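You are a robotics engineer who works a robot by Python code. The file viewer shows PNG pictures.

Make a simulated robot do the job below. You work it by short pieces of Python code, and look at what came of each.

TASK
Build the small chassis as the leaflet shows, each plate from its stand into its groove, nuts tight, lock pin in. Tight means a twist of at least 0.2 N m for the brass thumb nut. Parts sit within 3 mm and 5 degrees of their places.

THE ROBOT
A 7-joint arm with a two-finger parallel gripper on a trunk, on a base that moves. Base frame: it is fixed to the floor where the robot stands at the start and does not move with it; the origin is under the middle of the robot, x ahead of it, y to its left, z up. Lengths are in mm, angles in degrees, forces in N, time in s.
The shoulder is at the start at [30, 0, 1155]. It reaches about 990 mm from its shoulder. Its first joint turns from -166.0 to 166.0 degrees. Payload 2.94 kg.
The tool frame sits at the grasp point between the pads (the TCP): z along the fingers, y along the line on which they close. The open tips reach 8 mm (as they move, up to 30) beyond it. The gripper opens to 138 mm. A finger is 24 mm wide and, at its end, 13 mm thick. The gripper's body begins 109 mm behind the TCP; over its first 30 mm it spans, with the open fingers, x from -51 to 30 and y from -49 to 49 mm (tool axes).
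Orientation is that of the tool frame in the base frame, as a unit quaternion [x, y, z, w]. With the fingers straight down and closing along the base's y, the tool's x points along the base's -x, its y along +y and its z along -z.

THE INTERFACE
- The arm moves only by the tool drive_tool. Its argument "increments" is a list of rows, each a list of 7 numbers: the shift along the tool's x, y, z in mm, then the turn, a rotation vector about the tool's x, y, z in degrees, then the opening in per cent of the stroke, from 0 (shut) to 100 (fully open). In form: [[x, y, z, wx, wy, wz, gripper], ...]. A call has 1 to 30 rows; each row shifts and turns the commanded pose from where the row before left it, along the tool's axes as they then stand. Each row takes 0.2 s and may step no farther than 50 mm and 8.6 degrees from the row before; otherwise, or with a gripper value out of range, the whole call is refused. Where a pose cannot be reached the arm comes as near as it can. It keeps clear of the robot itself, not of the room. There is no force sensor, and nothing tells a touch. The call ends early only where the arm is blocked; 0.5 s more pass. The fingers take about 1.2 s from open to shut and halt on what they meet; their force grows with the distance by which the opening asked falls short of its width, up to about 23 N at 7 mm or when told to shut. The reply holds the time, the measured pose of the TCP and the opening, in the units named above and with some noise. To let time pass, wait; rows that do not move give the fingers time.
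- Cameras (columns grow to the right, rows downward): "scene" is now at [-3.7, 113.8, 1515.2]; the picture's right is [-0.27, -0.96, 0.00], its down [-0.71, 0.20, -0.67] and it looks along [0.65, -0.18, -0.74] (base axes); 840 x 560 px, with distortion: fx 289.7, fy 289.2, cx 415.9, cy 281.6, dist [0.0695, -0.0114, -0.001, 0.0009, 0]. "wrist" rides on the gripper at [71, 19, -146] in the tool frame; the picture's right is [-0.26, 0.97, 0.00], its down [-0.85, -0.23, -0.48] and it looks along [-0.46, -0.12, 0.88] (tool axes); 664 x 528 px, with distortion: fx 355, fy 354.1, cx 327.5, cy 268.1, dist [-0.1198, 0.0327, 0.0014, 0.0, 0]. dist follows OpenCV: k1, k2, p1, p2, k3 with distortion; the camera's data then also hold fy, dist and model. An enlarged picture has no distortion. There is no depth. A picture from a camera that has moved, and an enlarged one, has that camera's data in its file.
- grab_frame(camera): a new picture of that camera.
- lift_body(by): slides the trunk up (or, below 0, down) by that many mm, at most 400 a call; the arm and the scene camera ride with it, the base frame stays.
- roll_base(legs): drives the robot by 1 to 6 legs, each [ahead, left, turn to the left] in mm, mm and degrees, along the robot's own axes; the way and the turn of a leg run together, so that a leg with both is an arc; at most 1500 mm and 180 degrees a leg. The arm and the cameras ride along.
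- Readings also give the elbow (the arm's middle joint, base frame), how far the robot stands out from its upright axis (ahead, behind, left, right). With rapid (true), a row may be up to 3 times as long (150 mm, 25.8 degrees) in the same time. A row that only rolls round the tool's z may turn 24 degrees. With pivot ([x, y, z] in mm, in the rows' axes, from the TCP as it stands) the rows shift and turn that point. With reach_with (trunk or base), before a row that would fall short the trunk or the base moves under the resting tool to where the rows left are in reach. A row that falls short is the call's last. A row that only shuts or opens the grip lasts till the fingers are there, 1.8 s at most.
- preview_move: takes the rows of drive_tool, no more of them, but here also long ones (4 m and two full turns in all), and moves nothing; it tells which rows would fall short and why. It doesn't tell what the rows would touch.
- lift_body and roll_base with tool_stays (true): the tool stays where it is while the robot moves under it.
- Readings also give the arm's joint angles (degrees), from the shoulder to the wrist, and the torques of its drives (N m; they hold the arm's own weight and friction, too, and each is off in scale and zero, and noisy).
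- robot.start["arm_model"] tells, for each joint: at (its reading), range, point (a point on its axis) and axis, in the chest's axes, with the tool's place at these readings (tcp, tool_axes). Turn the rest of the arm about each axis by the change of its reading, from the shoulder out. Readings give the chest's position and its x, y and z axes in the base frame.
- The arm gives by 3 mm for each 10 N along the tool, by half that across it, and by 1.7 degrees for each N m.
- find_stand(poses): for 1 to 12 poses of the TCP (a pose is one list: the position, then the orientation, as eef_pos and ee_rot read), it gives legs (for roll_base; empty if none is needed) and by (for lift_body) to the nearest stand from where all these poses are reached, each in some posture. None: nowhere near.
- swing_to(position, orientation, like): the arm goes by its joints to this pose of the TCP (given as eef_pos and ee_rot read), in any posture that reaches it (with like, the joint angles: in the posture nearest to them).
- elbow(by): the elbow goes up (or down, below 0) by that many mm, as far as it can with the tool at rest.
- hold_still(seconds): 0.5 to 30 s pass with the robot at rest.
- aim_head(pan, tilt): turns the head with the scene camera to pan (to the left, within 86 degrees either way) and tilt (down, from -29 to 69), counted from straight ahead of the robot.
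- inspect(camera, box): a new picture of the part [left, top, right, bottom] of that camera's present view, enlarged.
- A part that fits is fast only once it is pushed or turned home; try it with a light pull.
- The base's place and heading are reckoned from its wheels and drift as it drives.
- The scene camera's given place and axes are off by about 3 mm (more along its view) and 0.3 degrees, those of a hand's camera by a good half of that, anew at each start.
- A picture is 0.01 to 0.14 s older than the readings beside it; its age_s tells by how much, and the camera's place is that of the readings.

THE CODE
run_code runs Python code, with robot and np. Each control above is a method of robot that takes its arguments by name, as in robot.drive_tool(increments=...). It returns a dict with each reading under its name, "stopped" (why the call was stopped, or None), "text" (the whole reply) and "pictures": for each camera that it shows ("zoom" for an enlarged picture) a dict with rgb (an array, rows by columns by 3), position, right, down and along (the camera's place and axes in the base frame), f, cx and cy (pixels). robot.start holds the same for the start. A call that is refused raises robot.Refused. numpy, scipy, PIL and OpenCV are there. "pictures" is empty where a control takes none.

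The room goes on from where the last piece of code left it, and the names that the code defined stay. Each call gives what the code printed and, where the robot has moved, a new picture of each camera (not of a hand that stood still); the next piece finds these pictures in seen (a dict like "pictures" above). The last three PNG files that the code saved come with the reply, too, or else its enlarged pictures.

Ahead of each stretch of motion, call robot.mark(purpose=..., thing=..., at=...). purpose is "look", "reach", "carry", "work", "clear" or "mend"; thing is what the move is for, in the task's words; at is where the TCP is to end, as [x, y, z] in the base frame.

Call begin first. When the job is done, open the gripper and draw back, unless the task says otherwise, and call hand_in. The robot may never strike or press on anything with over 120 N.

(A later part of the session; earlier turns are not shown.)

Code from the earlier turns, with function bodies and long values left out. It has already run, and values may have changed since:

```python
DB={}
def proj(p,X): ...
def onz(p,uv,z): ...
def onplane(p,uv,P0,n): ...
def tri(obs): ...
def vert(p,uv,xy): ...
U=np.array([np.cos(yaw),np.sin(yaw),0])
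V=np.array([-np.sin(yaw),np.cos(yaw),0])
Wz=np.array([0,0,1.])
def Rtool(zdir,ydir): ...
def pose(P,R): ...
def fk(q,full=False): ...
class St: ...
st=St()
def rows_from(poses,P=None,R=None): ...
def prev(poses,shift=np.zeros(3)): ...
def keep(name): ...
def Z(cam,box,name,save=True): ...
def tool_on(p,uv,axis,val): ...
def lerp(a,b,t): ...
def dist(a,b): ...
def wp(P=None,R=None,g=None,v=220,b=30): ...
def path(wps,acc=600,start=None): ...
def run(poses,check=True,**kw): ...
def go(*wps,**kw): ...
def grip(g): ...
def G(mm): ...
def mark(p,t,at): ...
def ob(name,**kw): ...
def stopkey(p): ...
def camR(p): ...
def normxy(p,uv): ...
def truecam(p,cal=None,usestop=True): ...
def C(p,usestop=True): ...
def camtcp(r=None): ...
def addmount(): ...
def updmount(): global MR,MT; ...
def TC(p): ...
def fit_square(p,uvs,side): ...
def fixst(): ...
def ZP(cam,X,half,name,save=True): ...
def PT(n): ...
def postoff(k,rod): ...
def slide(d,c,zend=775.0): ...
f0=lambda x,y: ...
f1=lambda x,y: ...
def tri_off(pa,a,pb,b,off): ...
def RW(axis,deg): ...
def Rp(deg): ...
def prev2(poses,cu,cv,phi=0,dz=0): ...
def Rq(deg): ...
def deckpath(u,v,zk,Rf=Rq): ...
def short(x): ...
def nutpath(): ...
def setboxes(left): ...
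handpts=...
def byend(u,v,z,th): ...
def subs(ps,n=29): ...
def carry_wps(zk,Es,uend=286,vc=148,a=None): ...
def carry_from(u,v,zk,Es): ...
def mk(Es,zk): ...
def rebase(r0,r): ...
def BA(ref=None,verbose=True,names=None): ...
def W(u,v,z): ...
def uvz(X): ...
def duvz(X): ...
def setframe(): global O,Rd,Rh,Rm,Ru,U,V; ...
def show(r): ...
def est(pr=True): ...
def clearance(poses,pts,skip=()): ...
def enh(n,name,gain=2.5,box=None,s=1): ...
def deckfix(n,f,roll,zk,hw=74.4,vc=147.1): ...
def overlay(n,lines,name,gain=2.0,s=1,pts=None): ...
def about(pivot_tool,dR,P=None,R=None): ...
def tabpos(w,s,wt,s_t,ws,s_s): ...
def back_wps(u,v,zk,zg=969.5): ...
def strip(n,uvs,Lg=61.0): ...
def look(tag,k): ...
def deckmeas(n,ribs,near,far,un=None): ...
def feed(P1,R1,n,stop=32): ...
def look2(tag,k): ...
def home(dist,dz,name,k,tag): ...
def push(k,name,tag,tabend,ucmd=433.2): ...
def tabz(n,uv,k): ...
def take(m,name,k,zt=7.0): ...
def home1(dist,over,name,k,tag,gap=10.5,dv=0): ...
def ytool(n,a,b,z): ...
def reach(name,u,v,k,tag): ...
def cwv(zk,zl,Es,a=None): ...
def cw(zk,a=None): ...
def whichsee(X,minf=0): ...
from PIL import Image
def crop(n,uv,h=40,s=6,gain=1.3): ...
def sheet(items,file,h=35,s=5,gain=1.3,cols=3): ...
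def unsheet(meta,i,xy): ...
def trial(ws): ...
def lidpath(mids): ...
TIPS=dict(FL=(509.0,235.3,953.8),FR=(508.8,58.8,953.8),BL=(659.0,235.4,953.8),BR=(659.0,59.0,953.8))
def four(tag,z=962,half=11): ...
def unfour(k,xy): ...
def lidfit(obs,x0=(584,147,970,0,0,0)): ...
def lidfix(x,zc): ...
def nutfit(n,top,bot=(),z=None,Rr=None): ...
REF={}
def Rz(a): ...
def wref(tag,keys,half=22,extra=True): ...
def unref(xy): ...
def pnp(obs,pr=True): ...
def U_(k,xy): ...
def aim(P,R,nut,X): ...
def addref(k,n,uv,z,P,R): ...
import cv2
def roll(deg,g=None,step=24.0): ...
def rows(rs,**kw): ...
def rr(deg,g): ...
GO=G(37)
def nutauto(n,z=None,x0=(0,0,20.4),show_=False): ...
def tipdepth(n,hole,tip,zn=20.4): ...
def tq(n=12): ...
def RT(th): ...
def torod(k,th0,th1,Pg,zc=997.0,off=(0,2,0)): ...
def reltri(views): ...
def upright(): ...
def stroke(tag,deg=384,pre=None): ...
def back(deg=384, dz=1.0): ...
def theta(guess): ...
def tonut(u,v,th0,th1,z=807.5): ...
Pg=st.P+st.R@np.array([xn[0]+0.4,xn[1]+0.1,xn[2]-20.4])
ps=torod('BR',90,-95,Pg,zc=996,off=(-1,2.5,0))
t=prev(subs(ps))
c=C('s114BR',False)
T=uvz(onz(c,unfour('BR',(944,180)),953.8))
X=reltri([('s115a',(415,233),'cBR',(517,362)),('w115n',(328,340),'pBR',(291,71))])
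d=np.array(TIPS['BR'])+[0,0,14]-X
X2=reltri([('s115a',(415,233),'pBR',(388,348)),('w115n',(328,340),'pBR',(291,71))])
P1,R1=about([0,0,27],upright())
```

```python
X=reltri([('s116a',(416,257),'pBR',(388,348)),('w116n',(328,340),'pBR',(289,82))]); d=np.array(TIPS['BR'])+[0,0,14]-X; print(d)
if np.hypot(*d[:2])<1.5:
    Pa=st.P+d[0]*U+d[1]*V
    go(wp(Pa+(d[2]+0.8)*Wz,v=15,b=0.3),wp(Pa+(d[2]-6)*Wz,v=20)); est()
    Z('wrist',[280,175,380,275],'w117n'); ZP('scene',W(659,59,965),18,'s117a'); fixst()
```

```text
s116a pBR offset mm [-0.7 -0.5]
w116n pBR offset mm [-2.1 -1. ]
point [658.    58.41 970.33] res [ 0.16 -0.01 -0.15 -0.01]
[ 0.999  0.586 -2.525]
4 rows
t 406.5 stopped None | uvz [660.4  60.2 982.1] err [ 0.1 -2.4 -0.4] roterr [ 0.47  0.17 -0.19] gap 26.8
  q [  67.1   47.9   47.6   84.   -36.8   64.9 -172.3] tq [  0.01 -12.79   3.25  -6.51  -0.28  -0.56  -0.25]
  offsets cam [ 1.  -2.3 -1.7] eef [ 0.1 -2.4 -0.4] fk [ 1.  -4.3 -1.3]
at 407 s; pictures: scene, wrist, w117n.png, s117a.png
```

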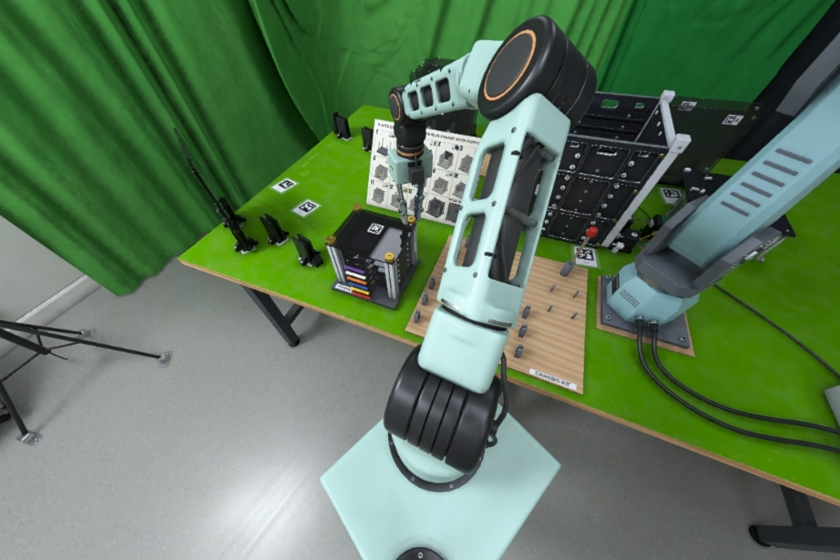

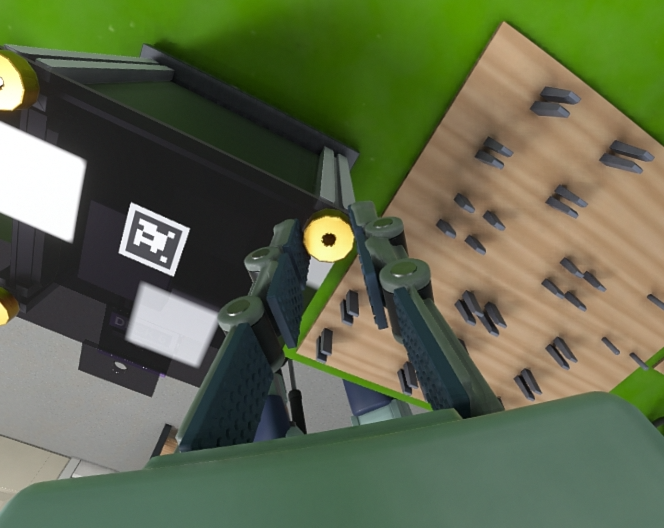

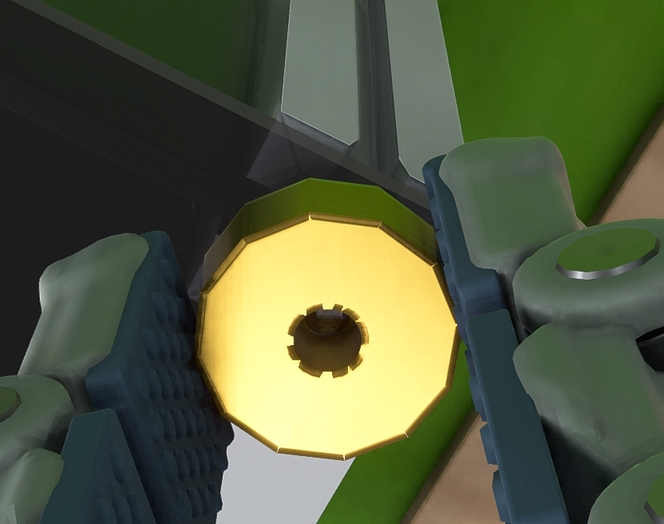

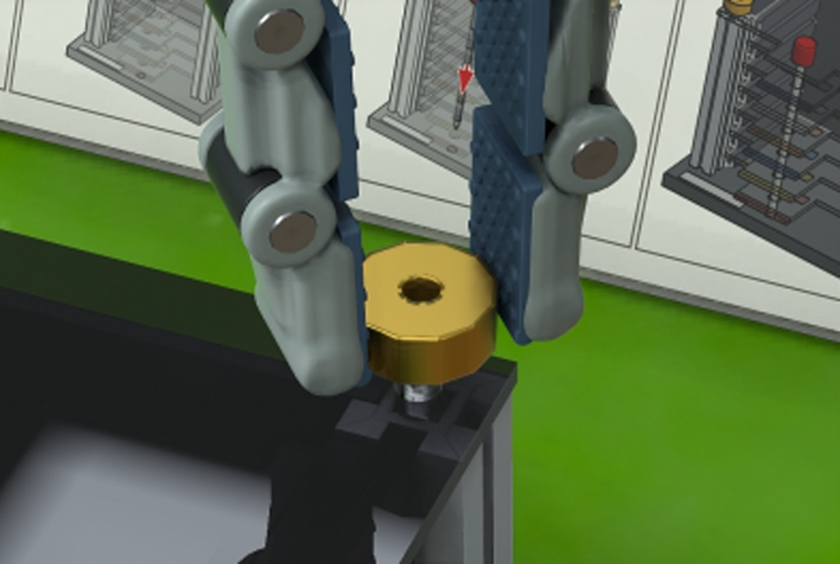

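```python
mark('work','thumb nut',W(659,59,976))
e=st.R.T@(-0.6*U)
rs=[[e[0],e[1],3.0,0,0,0,0],[0,0,2.8,0,0,0,0],[0,0,0,0,0,0,0]]+rr(384,0)
t=robot.preview_move(increments=rs)['text']; print(t); assert 'every' in t
rows(rs); est(); Z('wrist',[280,175,380,275],'w118n'); fixst()
rs=[[0,0,0,0,0,0,GO]]+rr(-384,GO); t=robot.preview_move(increments=rs)['text']; print(t); assert 'every' in t
rows(rs); est(); Z('wrist',[280,175,380,275],'w119n'); fixst()
```

```text
every row is in reach
t 410.7 stopped None | uvz [661.9  61.2 976.5] err [ 2.2 -1.3 -0.2] roterr [ 0.46 -0.01 -0.05] gap 25.3
  q [ 12.6  44.8 -38.4  84.6  30.3  61.2 166.8] tq [ -0.53 -12.4   -3.29  -5.38   0.05  -0.1   -0.16]
  turn range [20.0, -360.0]
  offsets cam [ 0.1 -3.4 -0.5] eef [ 2.2 -1.3 -0.2] fk [ 1.8 -1.3 -1.5]
every row is in reach
t 414.8 stopped None | uvz [661.3  60.8 975.4] err [ 1.6 -1.8 -1.3] roterr [ 0.22  0.21 -0.08] gap 37.4
  q [  66.4   48.2   46.5   84.3  -36.7   63.9 -172.5] tq [  0.59 -12.77   3.67  -5.43   0.18   0.1   -0.21]
  turn range [360.0, -10.0]
  offsets cam [ 0.9 -2.5 -1.6] eef [ 1.6 -1.8 -1.3] fk [ 1.2 -1.2 -3.7]
at 415 s; pictures: scene, wrist, w118n.png, w119n.png
```

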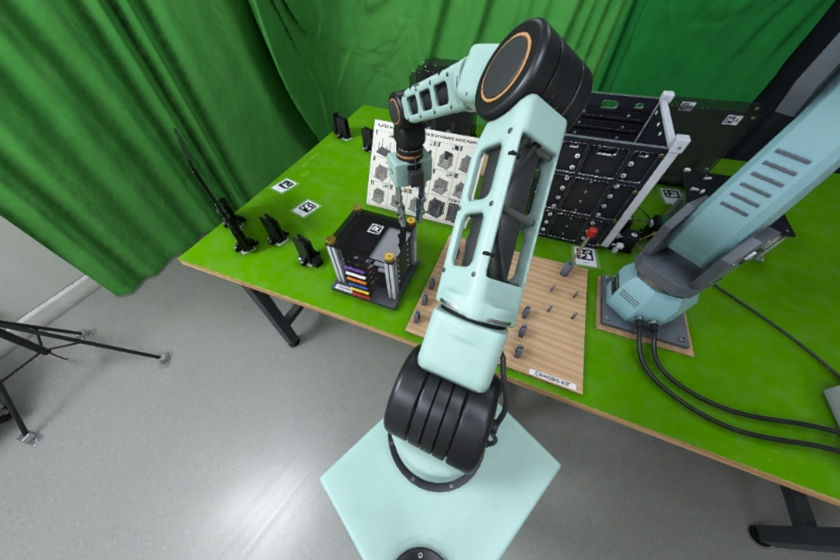

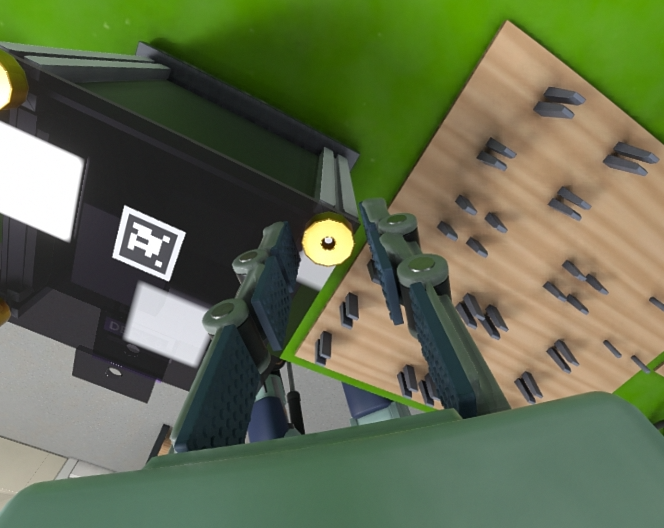

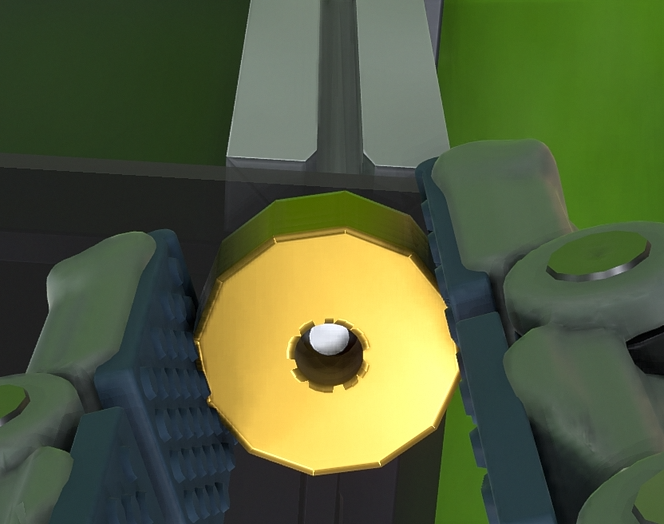

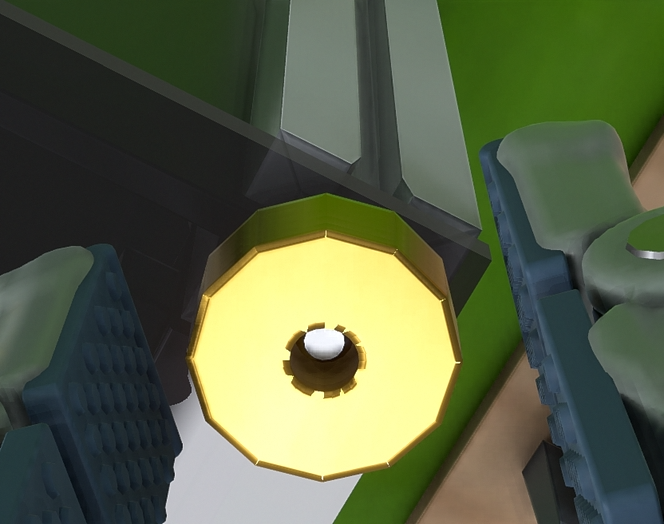

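```python
xa=nutauto('w119n',x0=(-2,-0.6,19)); h=onz(TC('w119n'),(324,361),18.8); print(h)
stroke('120',384,pre=(h[0]*0.8+0.2,h[1]*0.8,-0.5)); back(384,1.0); stroke('121',384); back(384,1.0); stroke('122',350)
```

```text
nut [-2.03 -0.48 17.55 16.3 ] inliers 0.62
[-2.337 -0.638 18.8  ]
t 419.3 stopped None | uvz [658.6  59.5 974.5] err [ 0.5 -2.3 -2.7] roterr [0.33 0.1  0.06] gap 26.8
  q [ 12.1  45.  -39.1  85.   30.7  61.4 166.5] tq [  0.24 -14.34  -4.03  -6.63  -0.08  -0.21  -0.17]
  turn range [20.0, -360.0]
  offsets cam [-0.2 -1.7 -2. ] eef [ 0.5 -2.3 -2.7] fk [ 0.9 -2.  -4.3]
t 423.6 stopped None | uvz [658.2  59.4 974.5] err [ 0.1 -2.4 -1.7] roterr [0.15 0.07 0.17] gap 37.2
  q [  67.1   48.1   47.6   84.9  -37.6   64.  -171.9] tq [  0.19 -12.79   3.57  -5.46   0.13   0.02  -0.16]
  turn range [360.0, -10.0]
t 427.9 stopped None | uvz [659.6  59.7 973.4] err [ 1.4 -2.1 -2.8] roterr [ 0.21  0.2  -0.08] gap 24.7
  q [ 12.5  44.9 -38.4  84.9  30.2  61.2 167. ] tq [ -0.7  -14.39  -3.17  -6.12   0.64   0.19  -0.19]
  turn range [20.0, -360.0]
  offsets cam [ 0.7 -1.4 -2.4] eef [ 1.4 -2.1 -2.8] fk [ 1.6 -2.1 -2.3]
t 432.2 stopped None | uvz [659.   59.2 974.7] err [ 0.9 -2.6 -0.5] roterr [ 0.18 -0.04  0.17] gap 37.1
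  q [  66.7   47.9   46.7   85.   -37.    63.6 -172.2] tq [  0.07 -12.83   3.18  -5.85   0.16   0.09  -0.14]
  turn range [360.0, -10.0]
t 436.3 stopped None | uvz [659.9  59.2 973.8] err [ 1.8 -2.6 -1.4] roterr [ 0.25 -0.26 -0.18] gap 24.9
  q [ 16.5  42.7 -31.4  85.3  24.3  58.9 136.8] tq [ -0.33 -14.23  -2.98  -5.63   0.2    0.76   0.02]
  turn range [50.0, -360.0]
  offsets cam [ 1.7 -3.2 -1.6] eef [ 1.8 -2.6 -1.4] fk [ 1.  -2.3 -2.8]
at 436 s; pictures: scene, wrist, w120n.png, w121n.png, w122n.png
```

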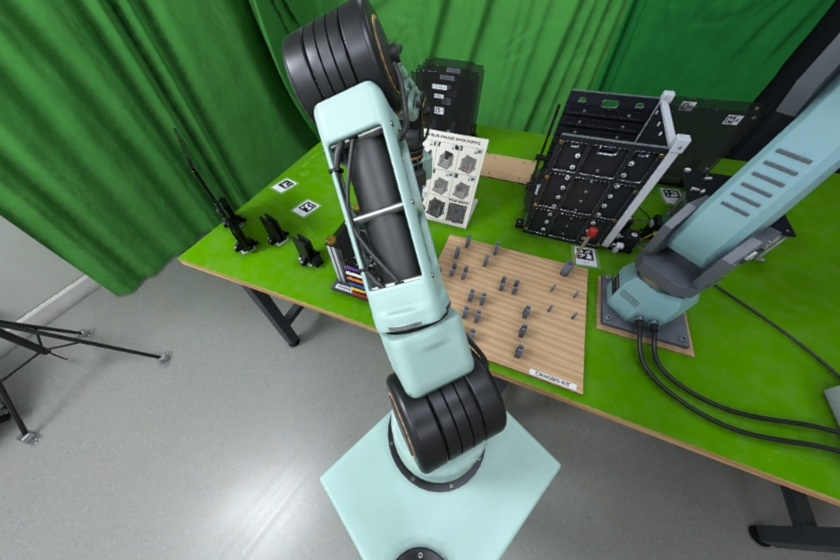

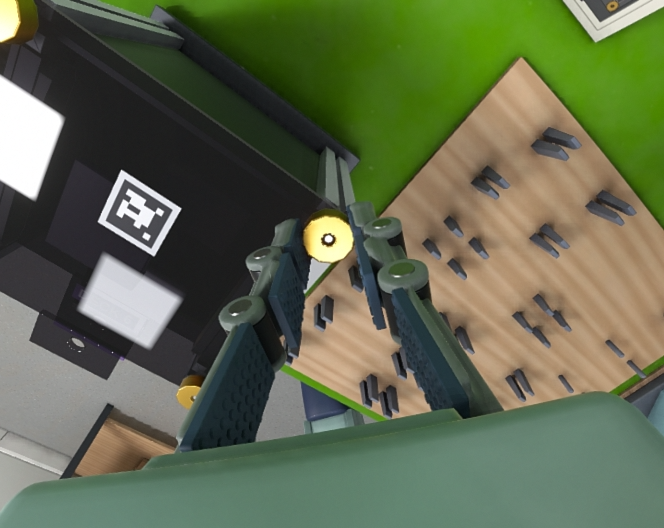

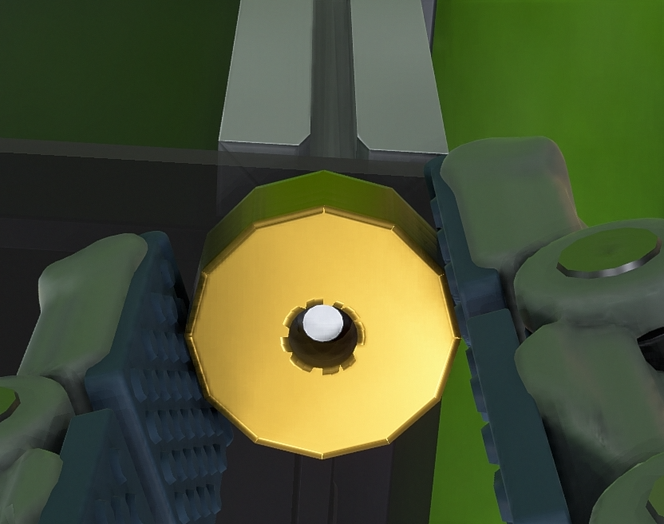

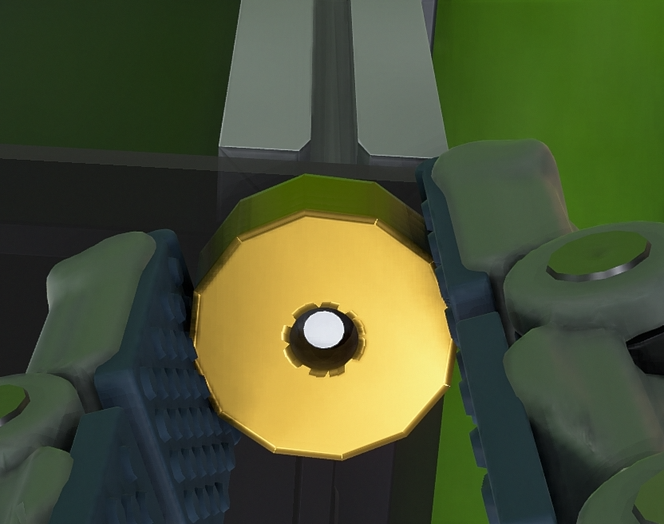

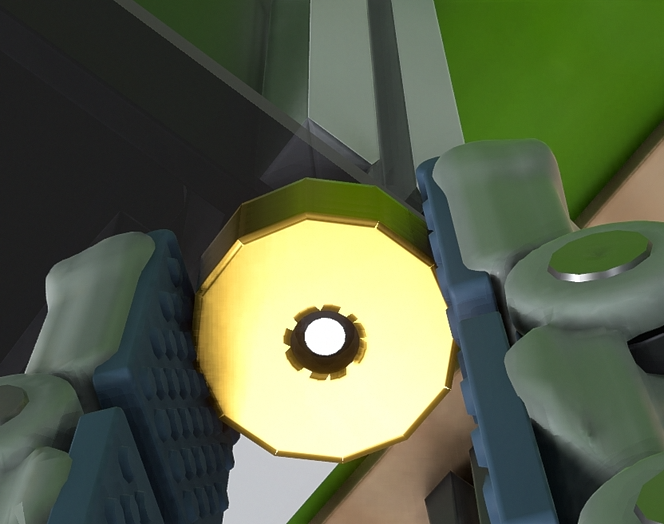

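```python
for i in range(4):
    r=rows([[0,0,0,0,0,5,0]]); Z('wrist',[280,175,380,275],'w123%d'%i); fixst()
    if r['joint torques'][6]>0.2: break
```

```text
t 436.8 stopped None | uvz [659.9  59.2 973.8] err [ 1.8 -2.6 -1.4] roterr [ 0.21 -0.15  0.2 ] gap 25.2
  q [ 15.9  43.  -32.4  85.2  25.1  59.3 140.9] tq [ -0.27 -13.85  -3.13  -5.5    0.32   1.2    0.22]
  turn range [50.0, -360.0]
at 437 s; pictures: scene, wrist, w1230.png
```

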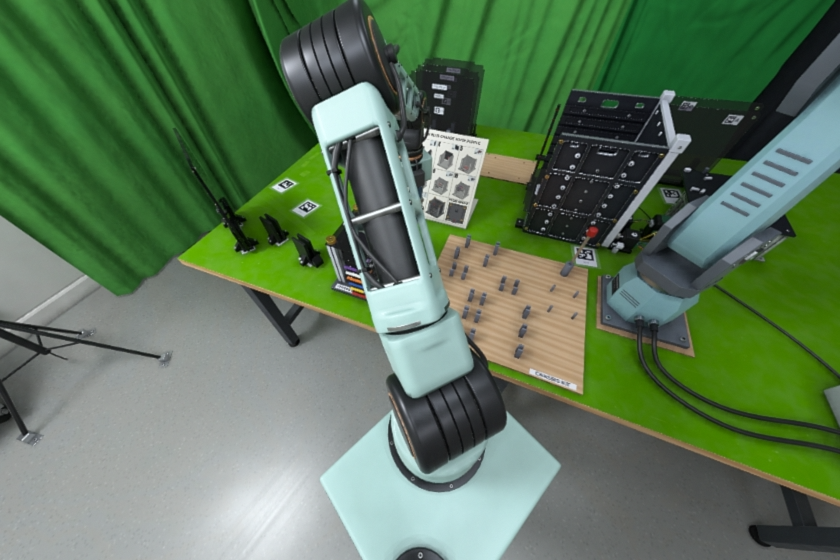

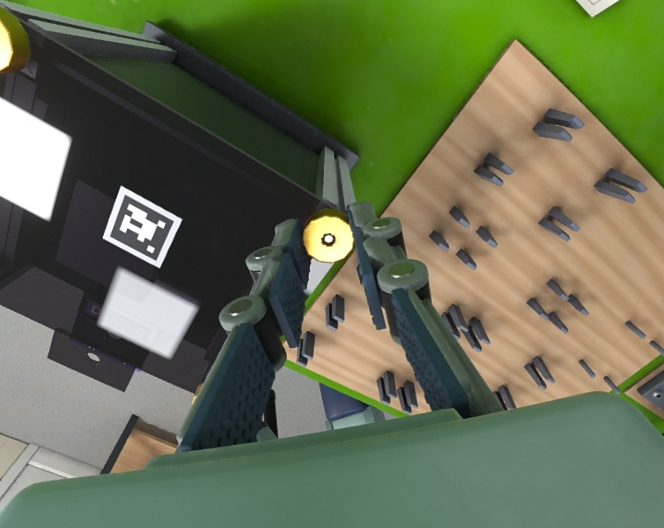

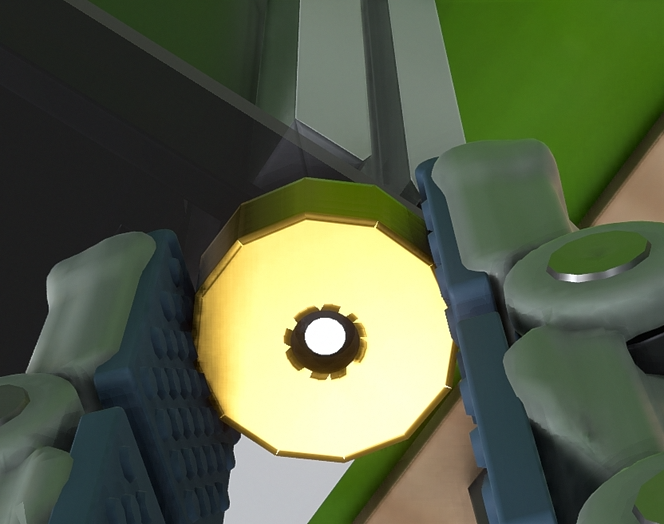

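```python
r=rows([[0,0,0,0,0,5,0]]); Z('wrist',[280,175,380,275],'w124'); fixst()
ZP('scene',W(794,-420,890),36,'s124p'); fixst()
```

```text
t 437.4 stopped None | uvz [660.   59.2 973.8] err [ 1.9 -2.6 -1.4] roterr [0.   0.15 0.43] gap 25.2
  q [ 15.2  43.4 -33.6  84.9  25.9  59.9 145.2] tq [  0.2  -13.73  -3.27  -5.72   0.35   1.26   0.3 ]
  turn range [40.0, -360.0]
at 437 s; pictures: scene, wrist, w124.png, s124p.png
```

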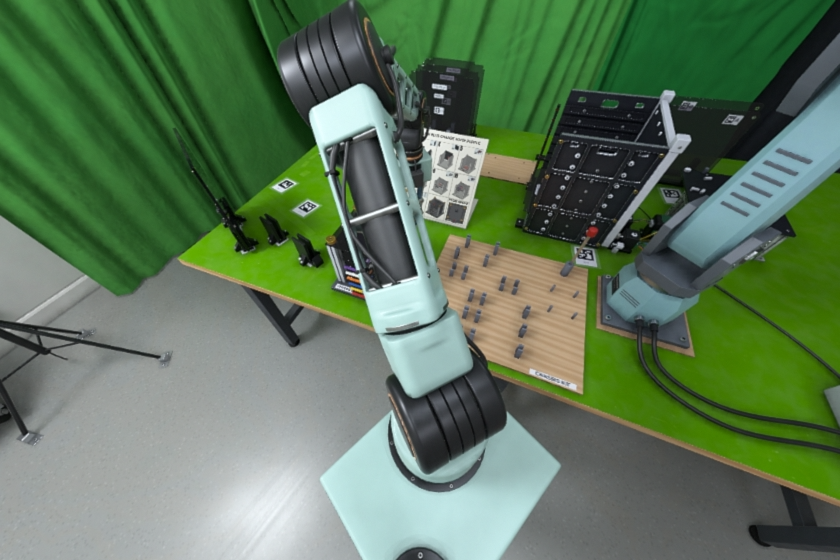

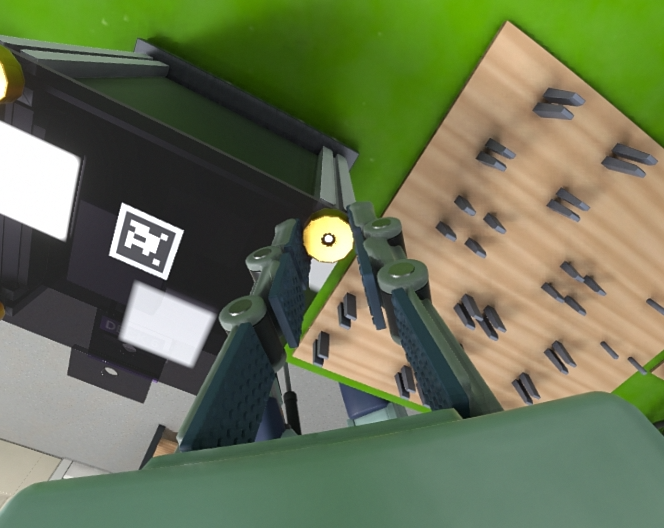

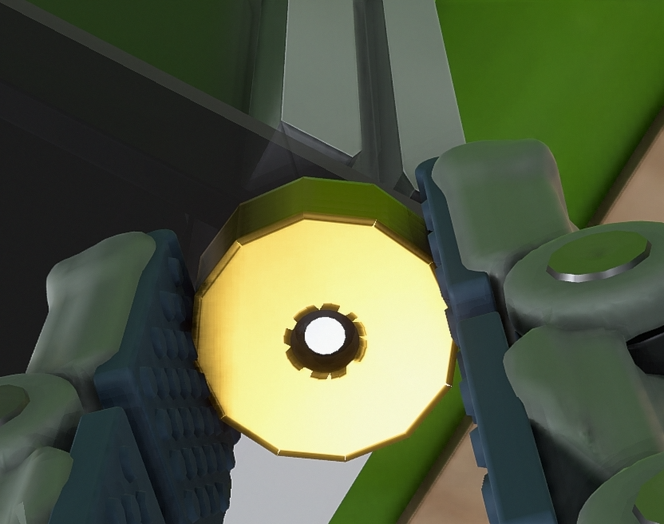

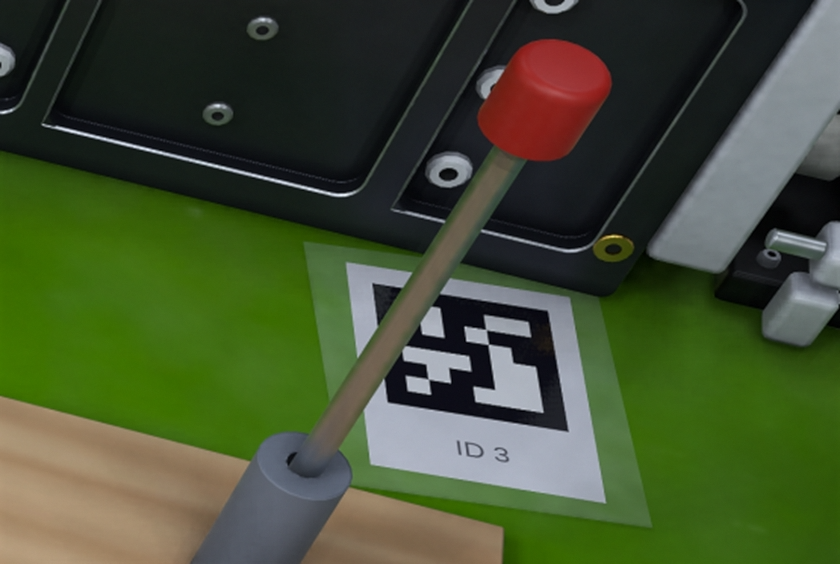

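```python
ob('pin',s124p=(559,68)); BA(verbose=['pin'])
p=C('s124p'); T=PT('pin'); Xt=W(*T); dd=(Xt-p['position'])@p['along']; print('px/mm',p['f']/dd)
def cyl(p,c,r,z):
    a=np.radians(np.arange(0,360,10)); return proj(p,np.array([W(c[0]+r*np.cos(t),c[1]+r*np.sin(t),z) for t in a]))
im=DB['s124p']['rgb'].copy()
for r_,z_,c_ in[(12,T[2]-2,T),(12,T[2]-24,T+[-0.2,0.5,0]),(4,821.5,PT('pinhold')+[1,-1,0]),(12,821.5,PT('pinhold'))]:
    cv2.polylines(im,[np.round(cyl(p,c_,r_,z_)).astype(np.int32)],True,(255,255,0),1)
Image.fromarray(im).save('a.png')
th_now=theta(265); print(th_now)
def topin(th0,th1,z=972):
    a=uvz(st.P); f=lambda s:RT(th0+(th1-th0)*s)
    return path([wp(W(a[0],a[1],1008),v=110,b=12),wp(W(700,-170,1040),f(0.55),G(42),v=240,b=70),wp(W(T[0],T[1]+1.5,1025),f(1),v=240,b=35),wp(W(T[0],T[1]+1.5,z),v=100)],start=(st.P,st.R,GO))
for th1 in(128,150,170):
    ps=topin(th_now,th1); print(th1,len(ps),clearance(ps[3:-3],handpts),clearance(ps[-3:],handpts,('pin',)),prev(subs(ps))[:150])
    ex=path([wp(W(T[0],T[1],1035),v=110,b=8),wp(W(700,-300,1100),b=60),wp(W(500,50,1175),b=50),wp(W(486,147,1160))],start=ps[-1])
    print('   ',prev(subs(ps,12)+subs(ex,17))[:200])
```

```text
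cost 189 wrist [-0.259  0.733 -0.267 -0.102 -0.109  0.062] big [('qFRb', 's41a', 3.5)]
pin [ 794.2 -420.4  961.1]
pinhold [ 792.9 -417.6  821.6]
px/mm 4.272177533784471
265.0
128 21 {'chassis': (34.2, 0), 'pin': (33.6, 14)} {} every row is in reach
    every row is in reach
150 18 {'chassis': (43.3, 0), 'pin': (34.0, 11)} {'bench': (44.6, 2)} every row is in reach
    every row is in reach
170 16 {'pin': (34.1, 9)} {'bench': (38.6, 2)} every row is in reach
    every row is in reach
at 437 s; pictures: scene, wrist, a.png
```

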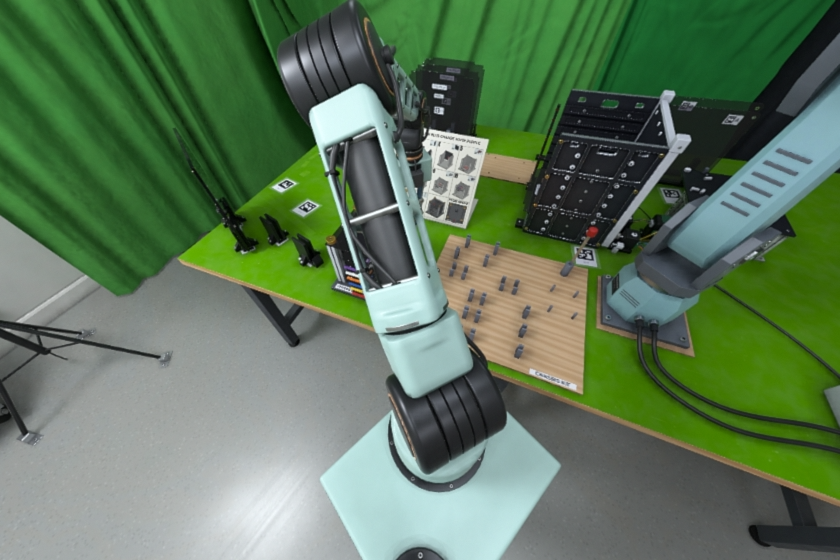

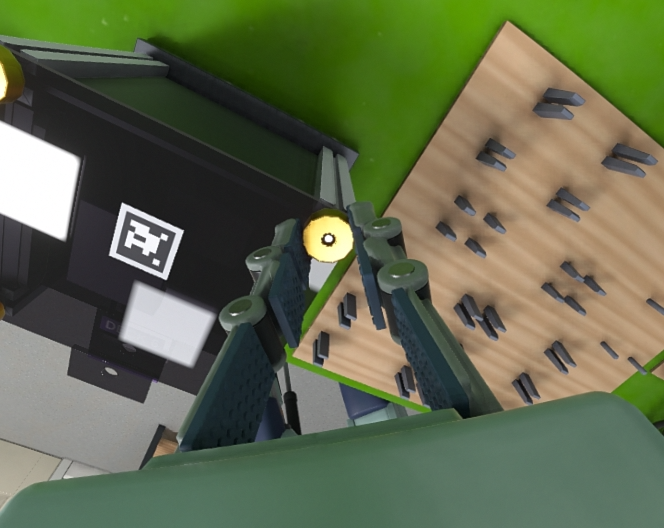

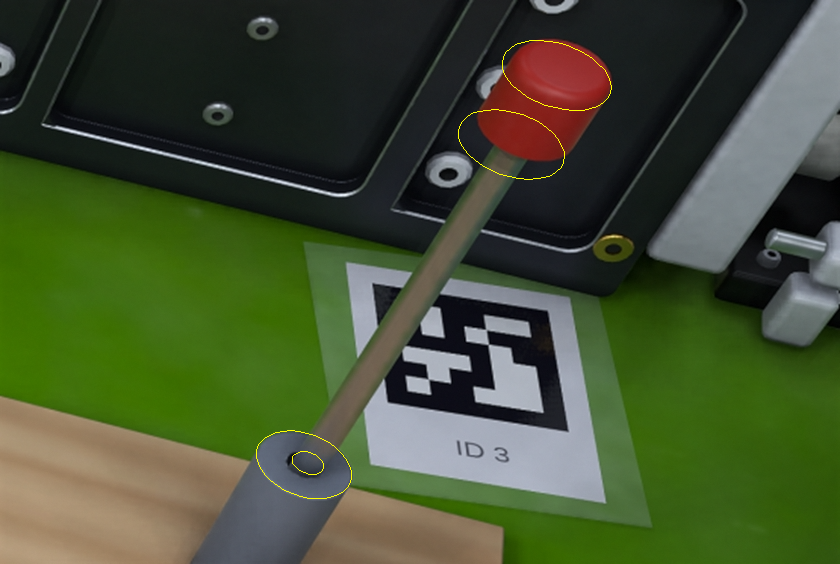

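```python
ps=topin(th_now,128,z=979)
mark('clear','thumb nut',W(659,59,1008))
rows([[0,0,0,0,0,0,GO]])
mark('reach','lock pin',W(794.2,-420.4,973))
run(ps); est(); Z('wrist',[280,150,380,290],'w125n'); ZP('scene',W(794,-420,940),24,'s125p'); fixst(); print('elbow',uvz(np.array(st.r['elbow'])).round(0))
```

```text
t 437.9 stopped None | uvz [658.2  59.2 974.1] err [ 0.1 -2.6 -1.1] roterr [-0.07  0.   -0.08] gap 37.3
  q [ 15.1  43.3 -33.7  85.   26.   60.  145.7] tq [  0.53 -12.94  -3.32  -6.36   0.19   0.21  -0.13]
  turn range [40.0, -360.0]
t 442.4 stopped None | uvz [ 796.1 -422.9  976.2] err [ 1.8 -4.  -2.8] roterr [ 0.22 -0.13 -0.21] gap 42.0
  q [ 80.3  61.8  -9.5  41.8   8.9  76.9 -23.1] tq [  0.32 -17.1   -1.31  -7.05   0.14   0.02  -0.16]
  offsets cam [ 1.6 -3.5 -2.7] eef [ 1.8 -4.  -2.8] fk [ 1.9 -4.6 -2.5]
elbow [ 473. -290. 1292.]
at 442 s; pictures: scene, wrist, w125n.png, s125p.png
```

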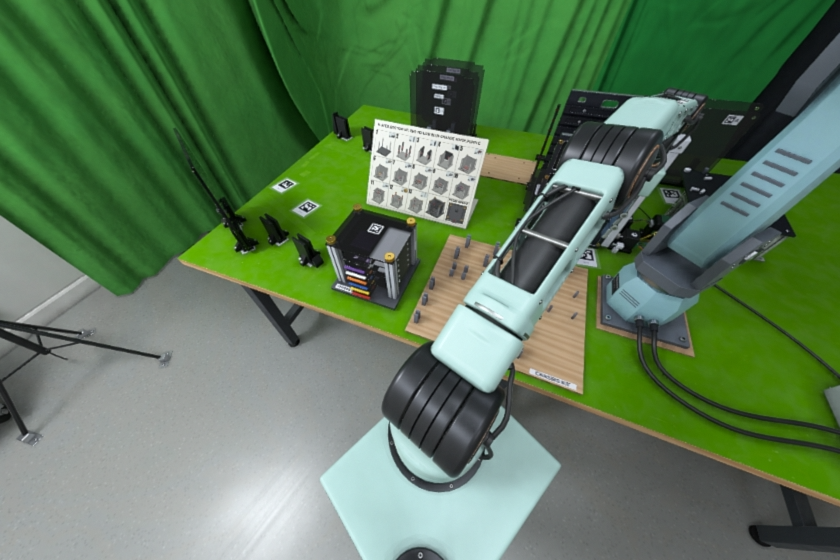

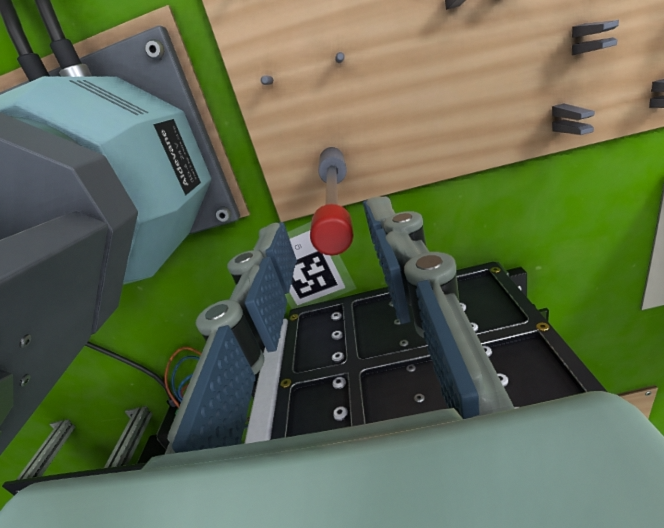

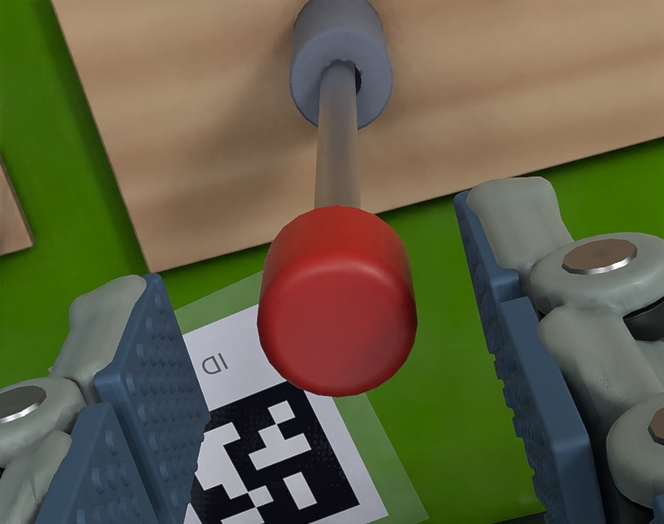

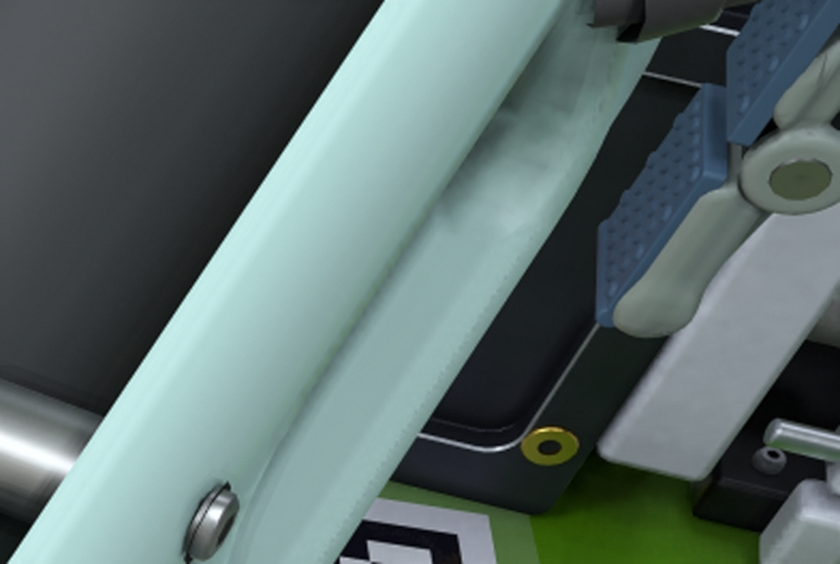

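```python
p=TC('w125n'); zt=uvz(est(False))[2]-961.1; hd=onz(p,(337,323),zt+2); print(zt,hd,'dia',np.linalg.norm(onz(p,(257,323),zt+2)-onz(p,(417,323),zt+2)))
ho=onz(p,(341,79),zt+139.5); sh=onz(p,(337,79),zt+139.5); print('holder',ho,sh,'shaft dia',np.linalg.norm(onz(p,(319,85),zt+135)-onz(p,(356,85),zt+135)))
ZP('scene',W(486,147,935),16,'s125a',False); ZP('scene',W(486,147,850),42,'s125b',False); fixst(); enh('s125a','s125a.png',2.2); enh('s125b','s125b.png',2)
```

```text
15.228893268519414 [ 2.225  2.173 17.229] dia 21.785584674554894
holder [  2.881   4.472 154.729] [  3.122   3.591 154.729] shaft dia 8.340969613103294
at 442 s; pictures: s125a.png, s125b.png
```

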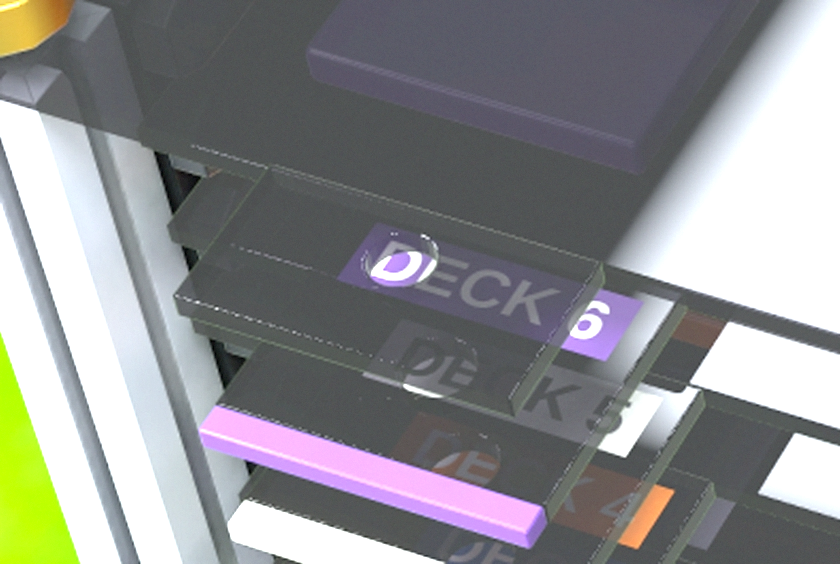

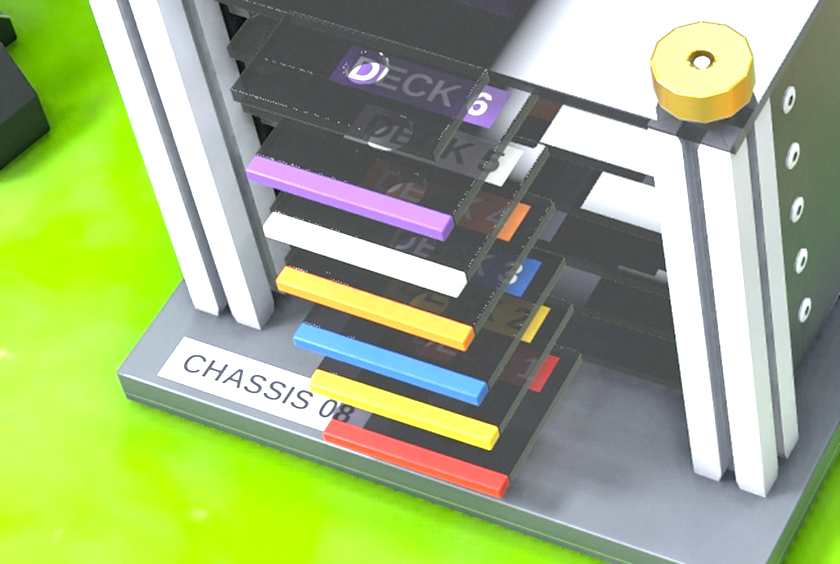

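```python
c=C('s125a',False); c2=C('s125b',False); dT=np.array(TIPS['FR'])-uvz(onz(c2,(702,62),953.8)); print('corr',dT.round(1))
for k,uv,z_ in[('hL',(400,261),941),('aL',(175,297),941),('aR',(509,401),941),('bR',(600,263),941),('bL',(271,166),941),('h6',(440,364),913.8),('h5',(466,456),889.8)]:
    REF[k]=uvz(onz(c,uv,z_))+dT*[1,1,0]; print(k,REF[k].round(1))
print('hole dia',np.linalg.norm(onz(c,(361,258),941)-onz(c,(439,263),941)))
pinpts=np.array([[0,0,z] for z in np.linspace(30,205,12)])
Pg=st.P+st.R@np.array([2.3,3.7,3.5]); a=uvz(Pg)
ps=path([wp(W(a[0],a[1],a[2]+68),v=90,b=8),wp(W(690,-290,1110),b=60),wp(W(490,40,1195),b=50),wp(W(486,149,1195),b=15),wp(W(486,149,1160),v=90)],start=(Pg,st.R,0.))
print(len(ps),clearance(ps[5:],pinpts,('pin',)),clearance(ps[5:],handpts,('pin',))); t=prev(subs(ps)); print(t); assert 'every' in t
run([(Pg,st.R,G(30)),(Pg,st.R,0.)],check=False); est()
Z('wrist',[280,150,380,290],'w126n'); fixst()
```

```text
corr [-0.6 -1.   0. ]
hL [484.6 146.9 941. ]
aL [464.7 176.3 941. ]
aR [464.6 116.7 941. ]
bR [495.8 117.  941. ]
bL [495.4 176.5 941. ]
h6 [487.3 146.  913.8]
h5 [488.1 145.9 889.8]
hole dia 12.639661651839141
22 {'chassis': (9.0, 16), 'tabs': (13.0, 16)} {}
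every row is in reach
t 443.7 stopped None | uvz [ 794.  -419.9  972.9] err [ 2.  -4.7 -2.6] roterr [ 0.22 -0.13 -0.21] gap 21.6
  q [ 79.8  60.7  -9.5  44.5   8.8  75.3 -23.1] tq [  0.21 -16.84  -1.19  -7.39   0.16   0.14  -0.2 ]
  offsets cam [ 1.1 -4.1 -2.9] eef [ 2.  -4.7 -2.6] fk [ 1.4 -4.  -2.3]
at 444 s; pictures: scene, wrist, w126n.png
```

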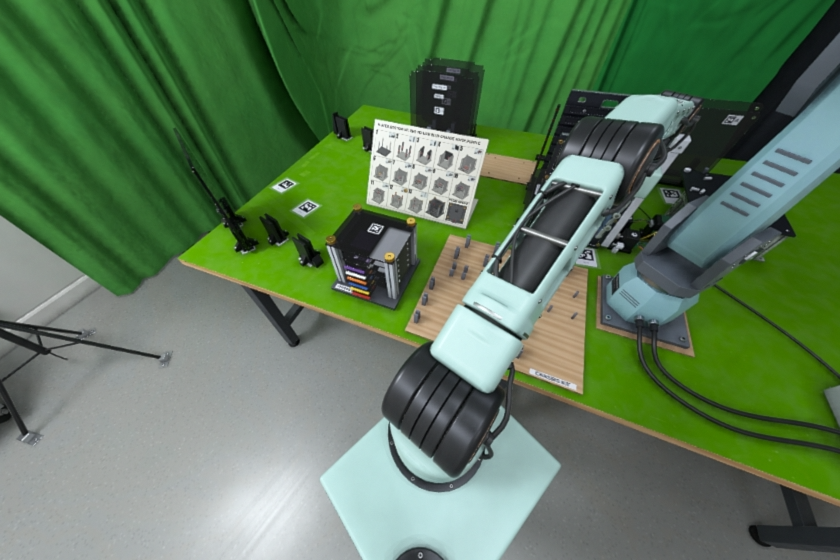

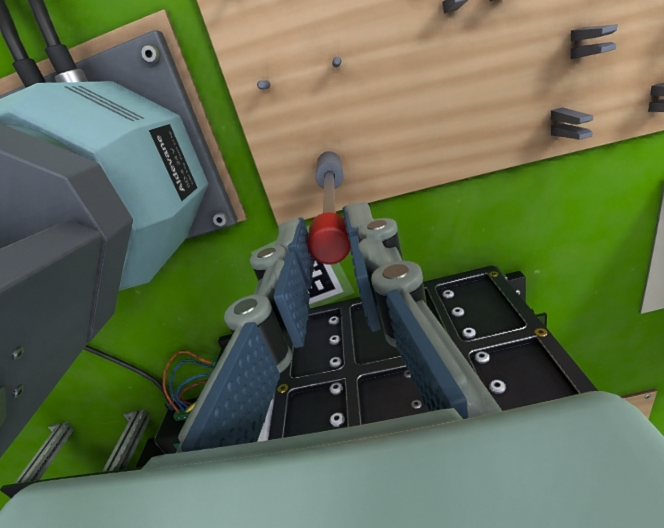

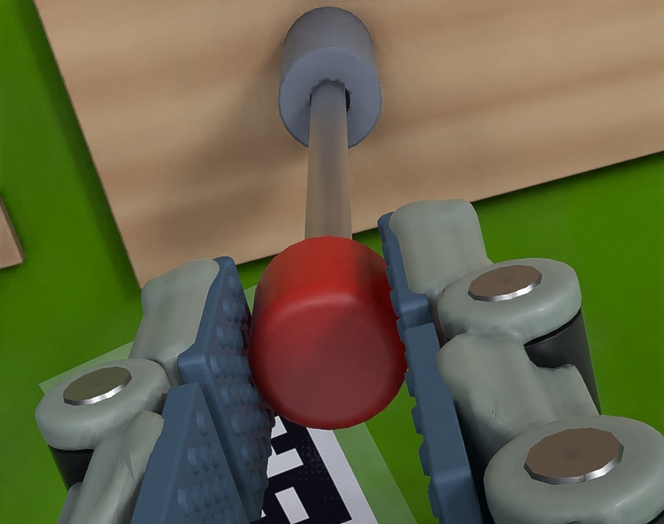

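```python
mark('carry','lock pin',W(486,147,973))
run(ps,check=False); est()
Z('wrist',[300,120,360,185],'w127a',False); ZP('scene',W(486,147,950),16,'s127a',False); ZP('scene',W(486,147,1050),70,'s127b',False); fixst()
enh('w127a','w127a.png',2); enh('s127a','s127a.png',2); enh('s127b','s127b.png',1.3)
```

```text
t 448.5 stopped None | uvz [ 488.3  146.1 1157.2] err [ 2.3 -2.9 -2.8] roterr [ 0.22 -0.13 -0.21] gap 21.6
  q [26.1 15.   9.7 91.3 -2.5 73.6 47.6] tq [  0.56 -10.26  -0.27  -7.56   0.09   0.05  -0.26]
  offsets cam [ 1.7 -2.  -2.5] eef [ 2.3 -2.9 -2.8] fk [ 2.4 -2.6 -2.5]
at 449 s; pictures: scene, wrist, w127a.png, s127a.png, s127b.png
```

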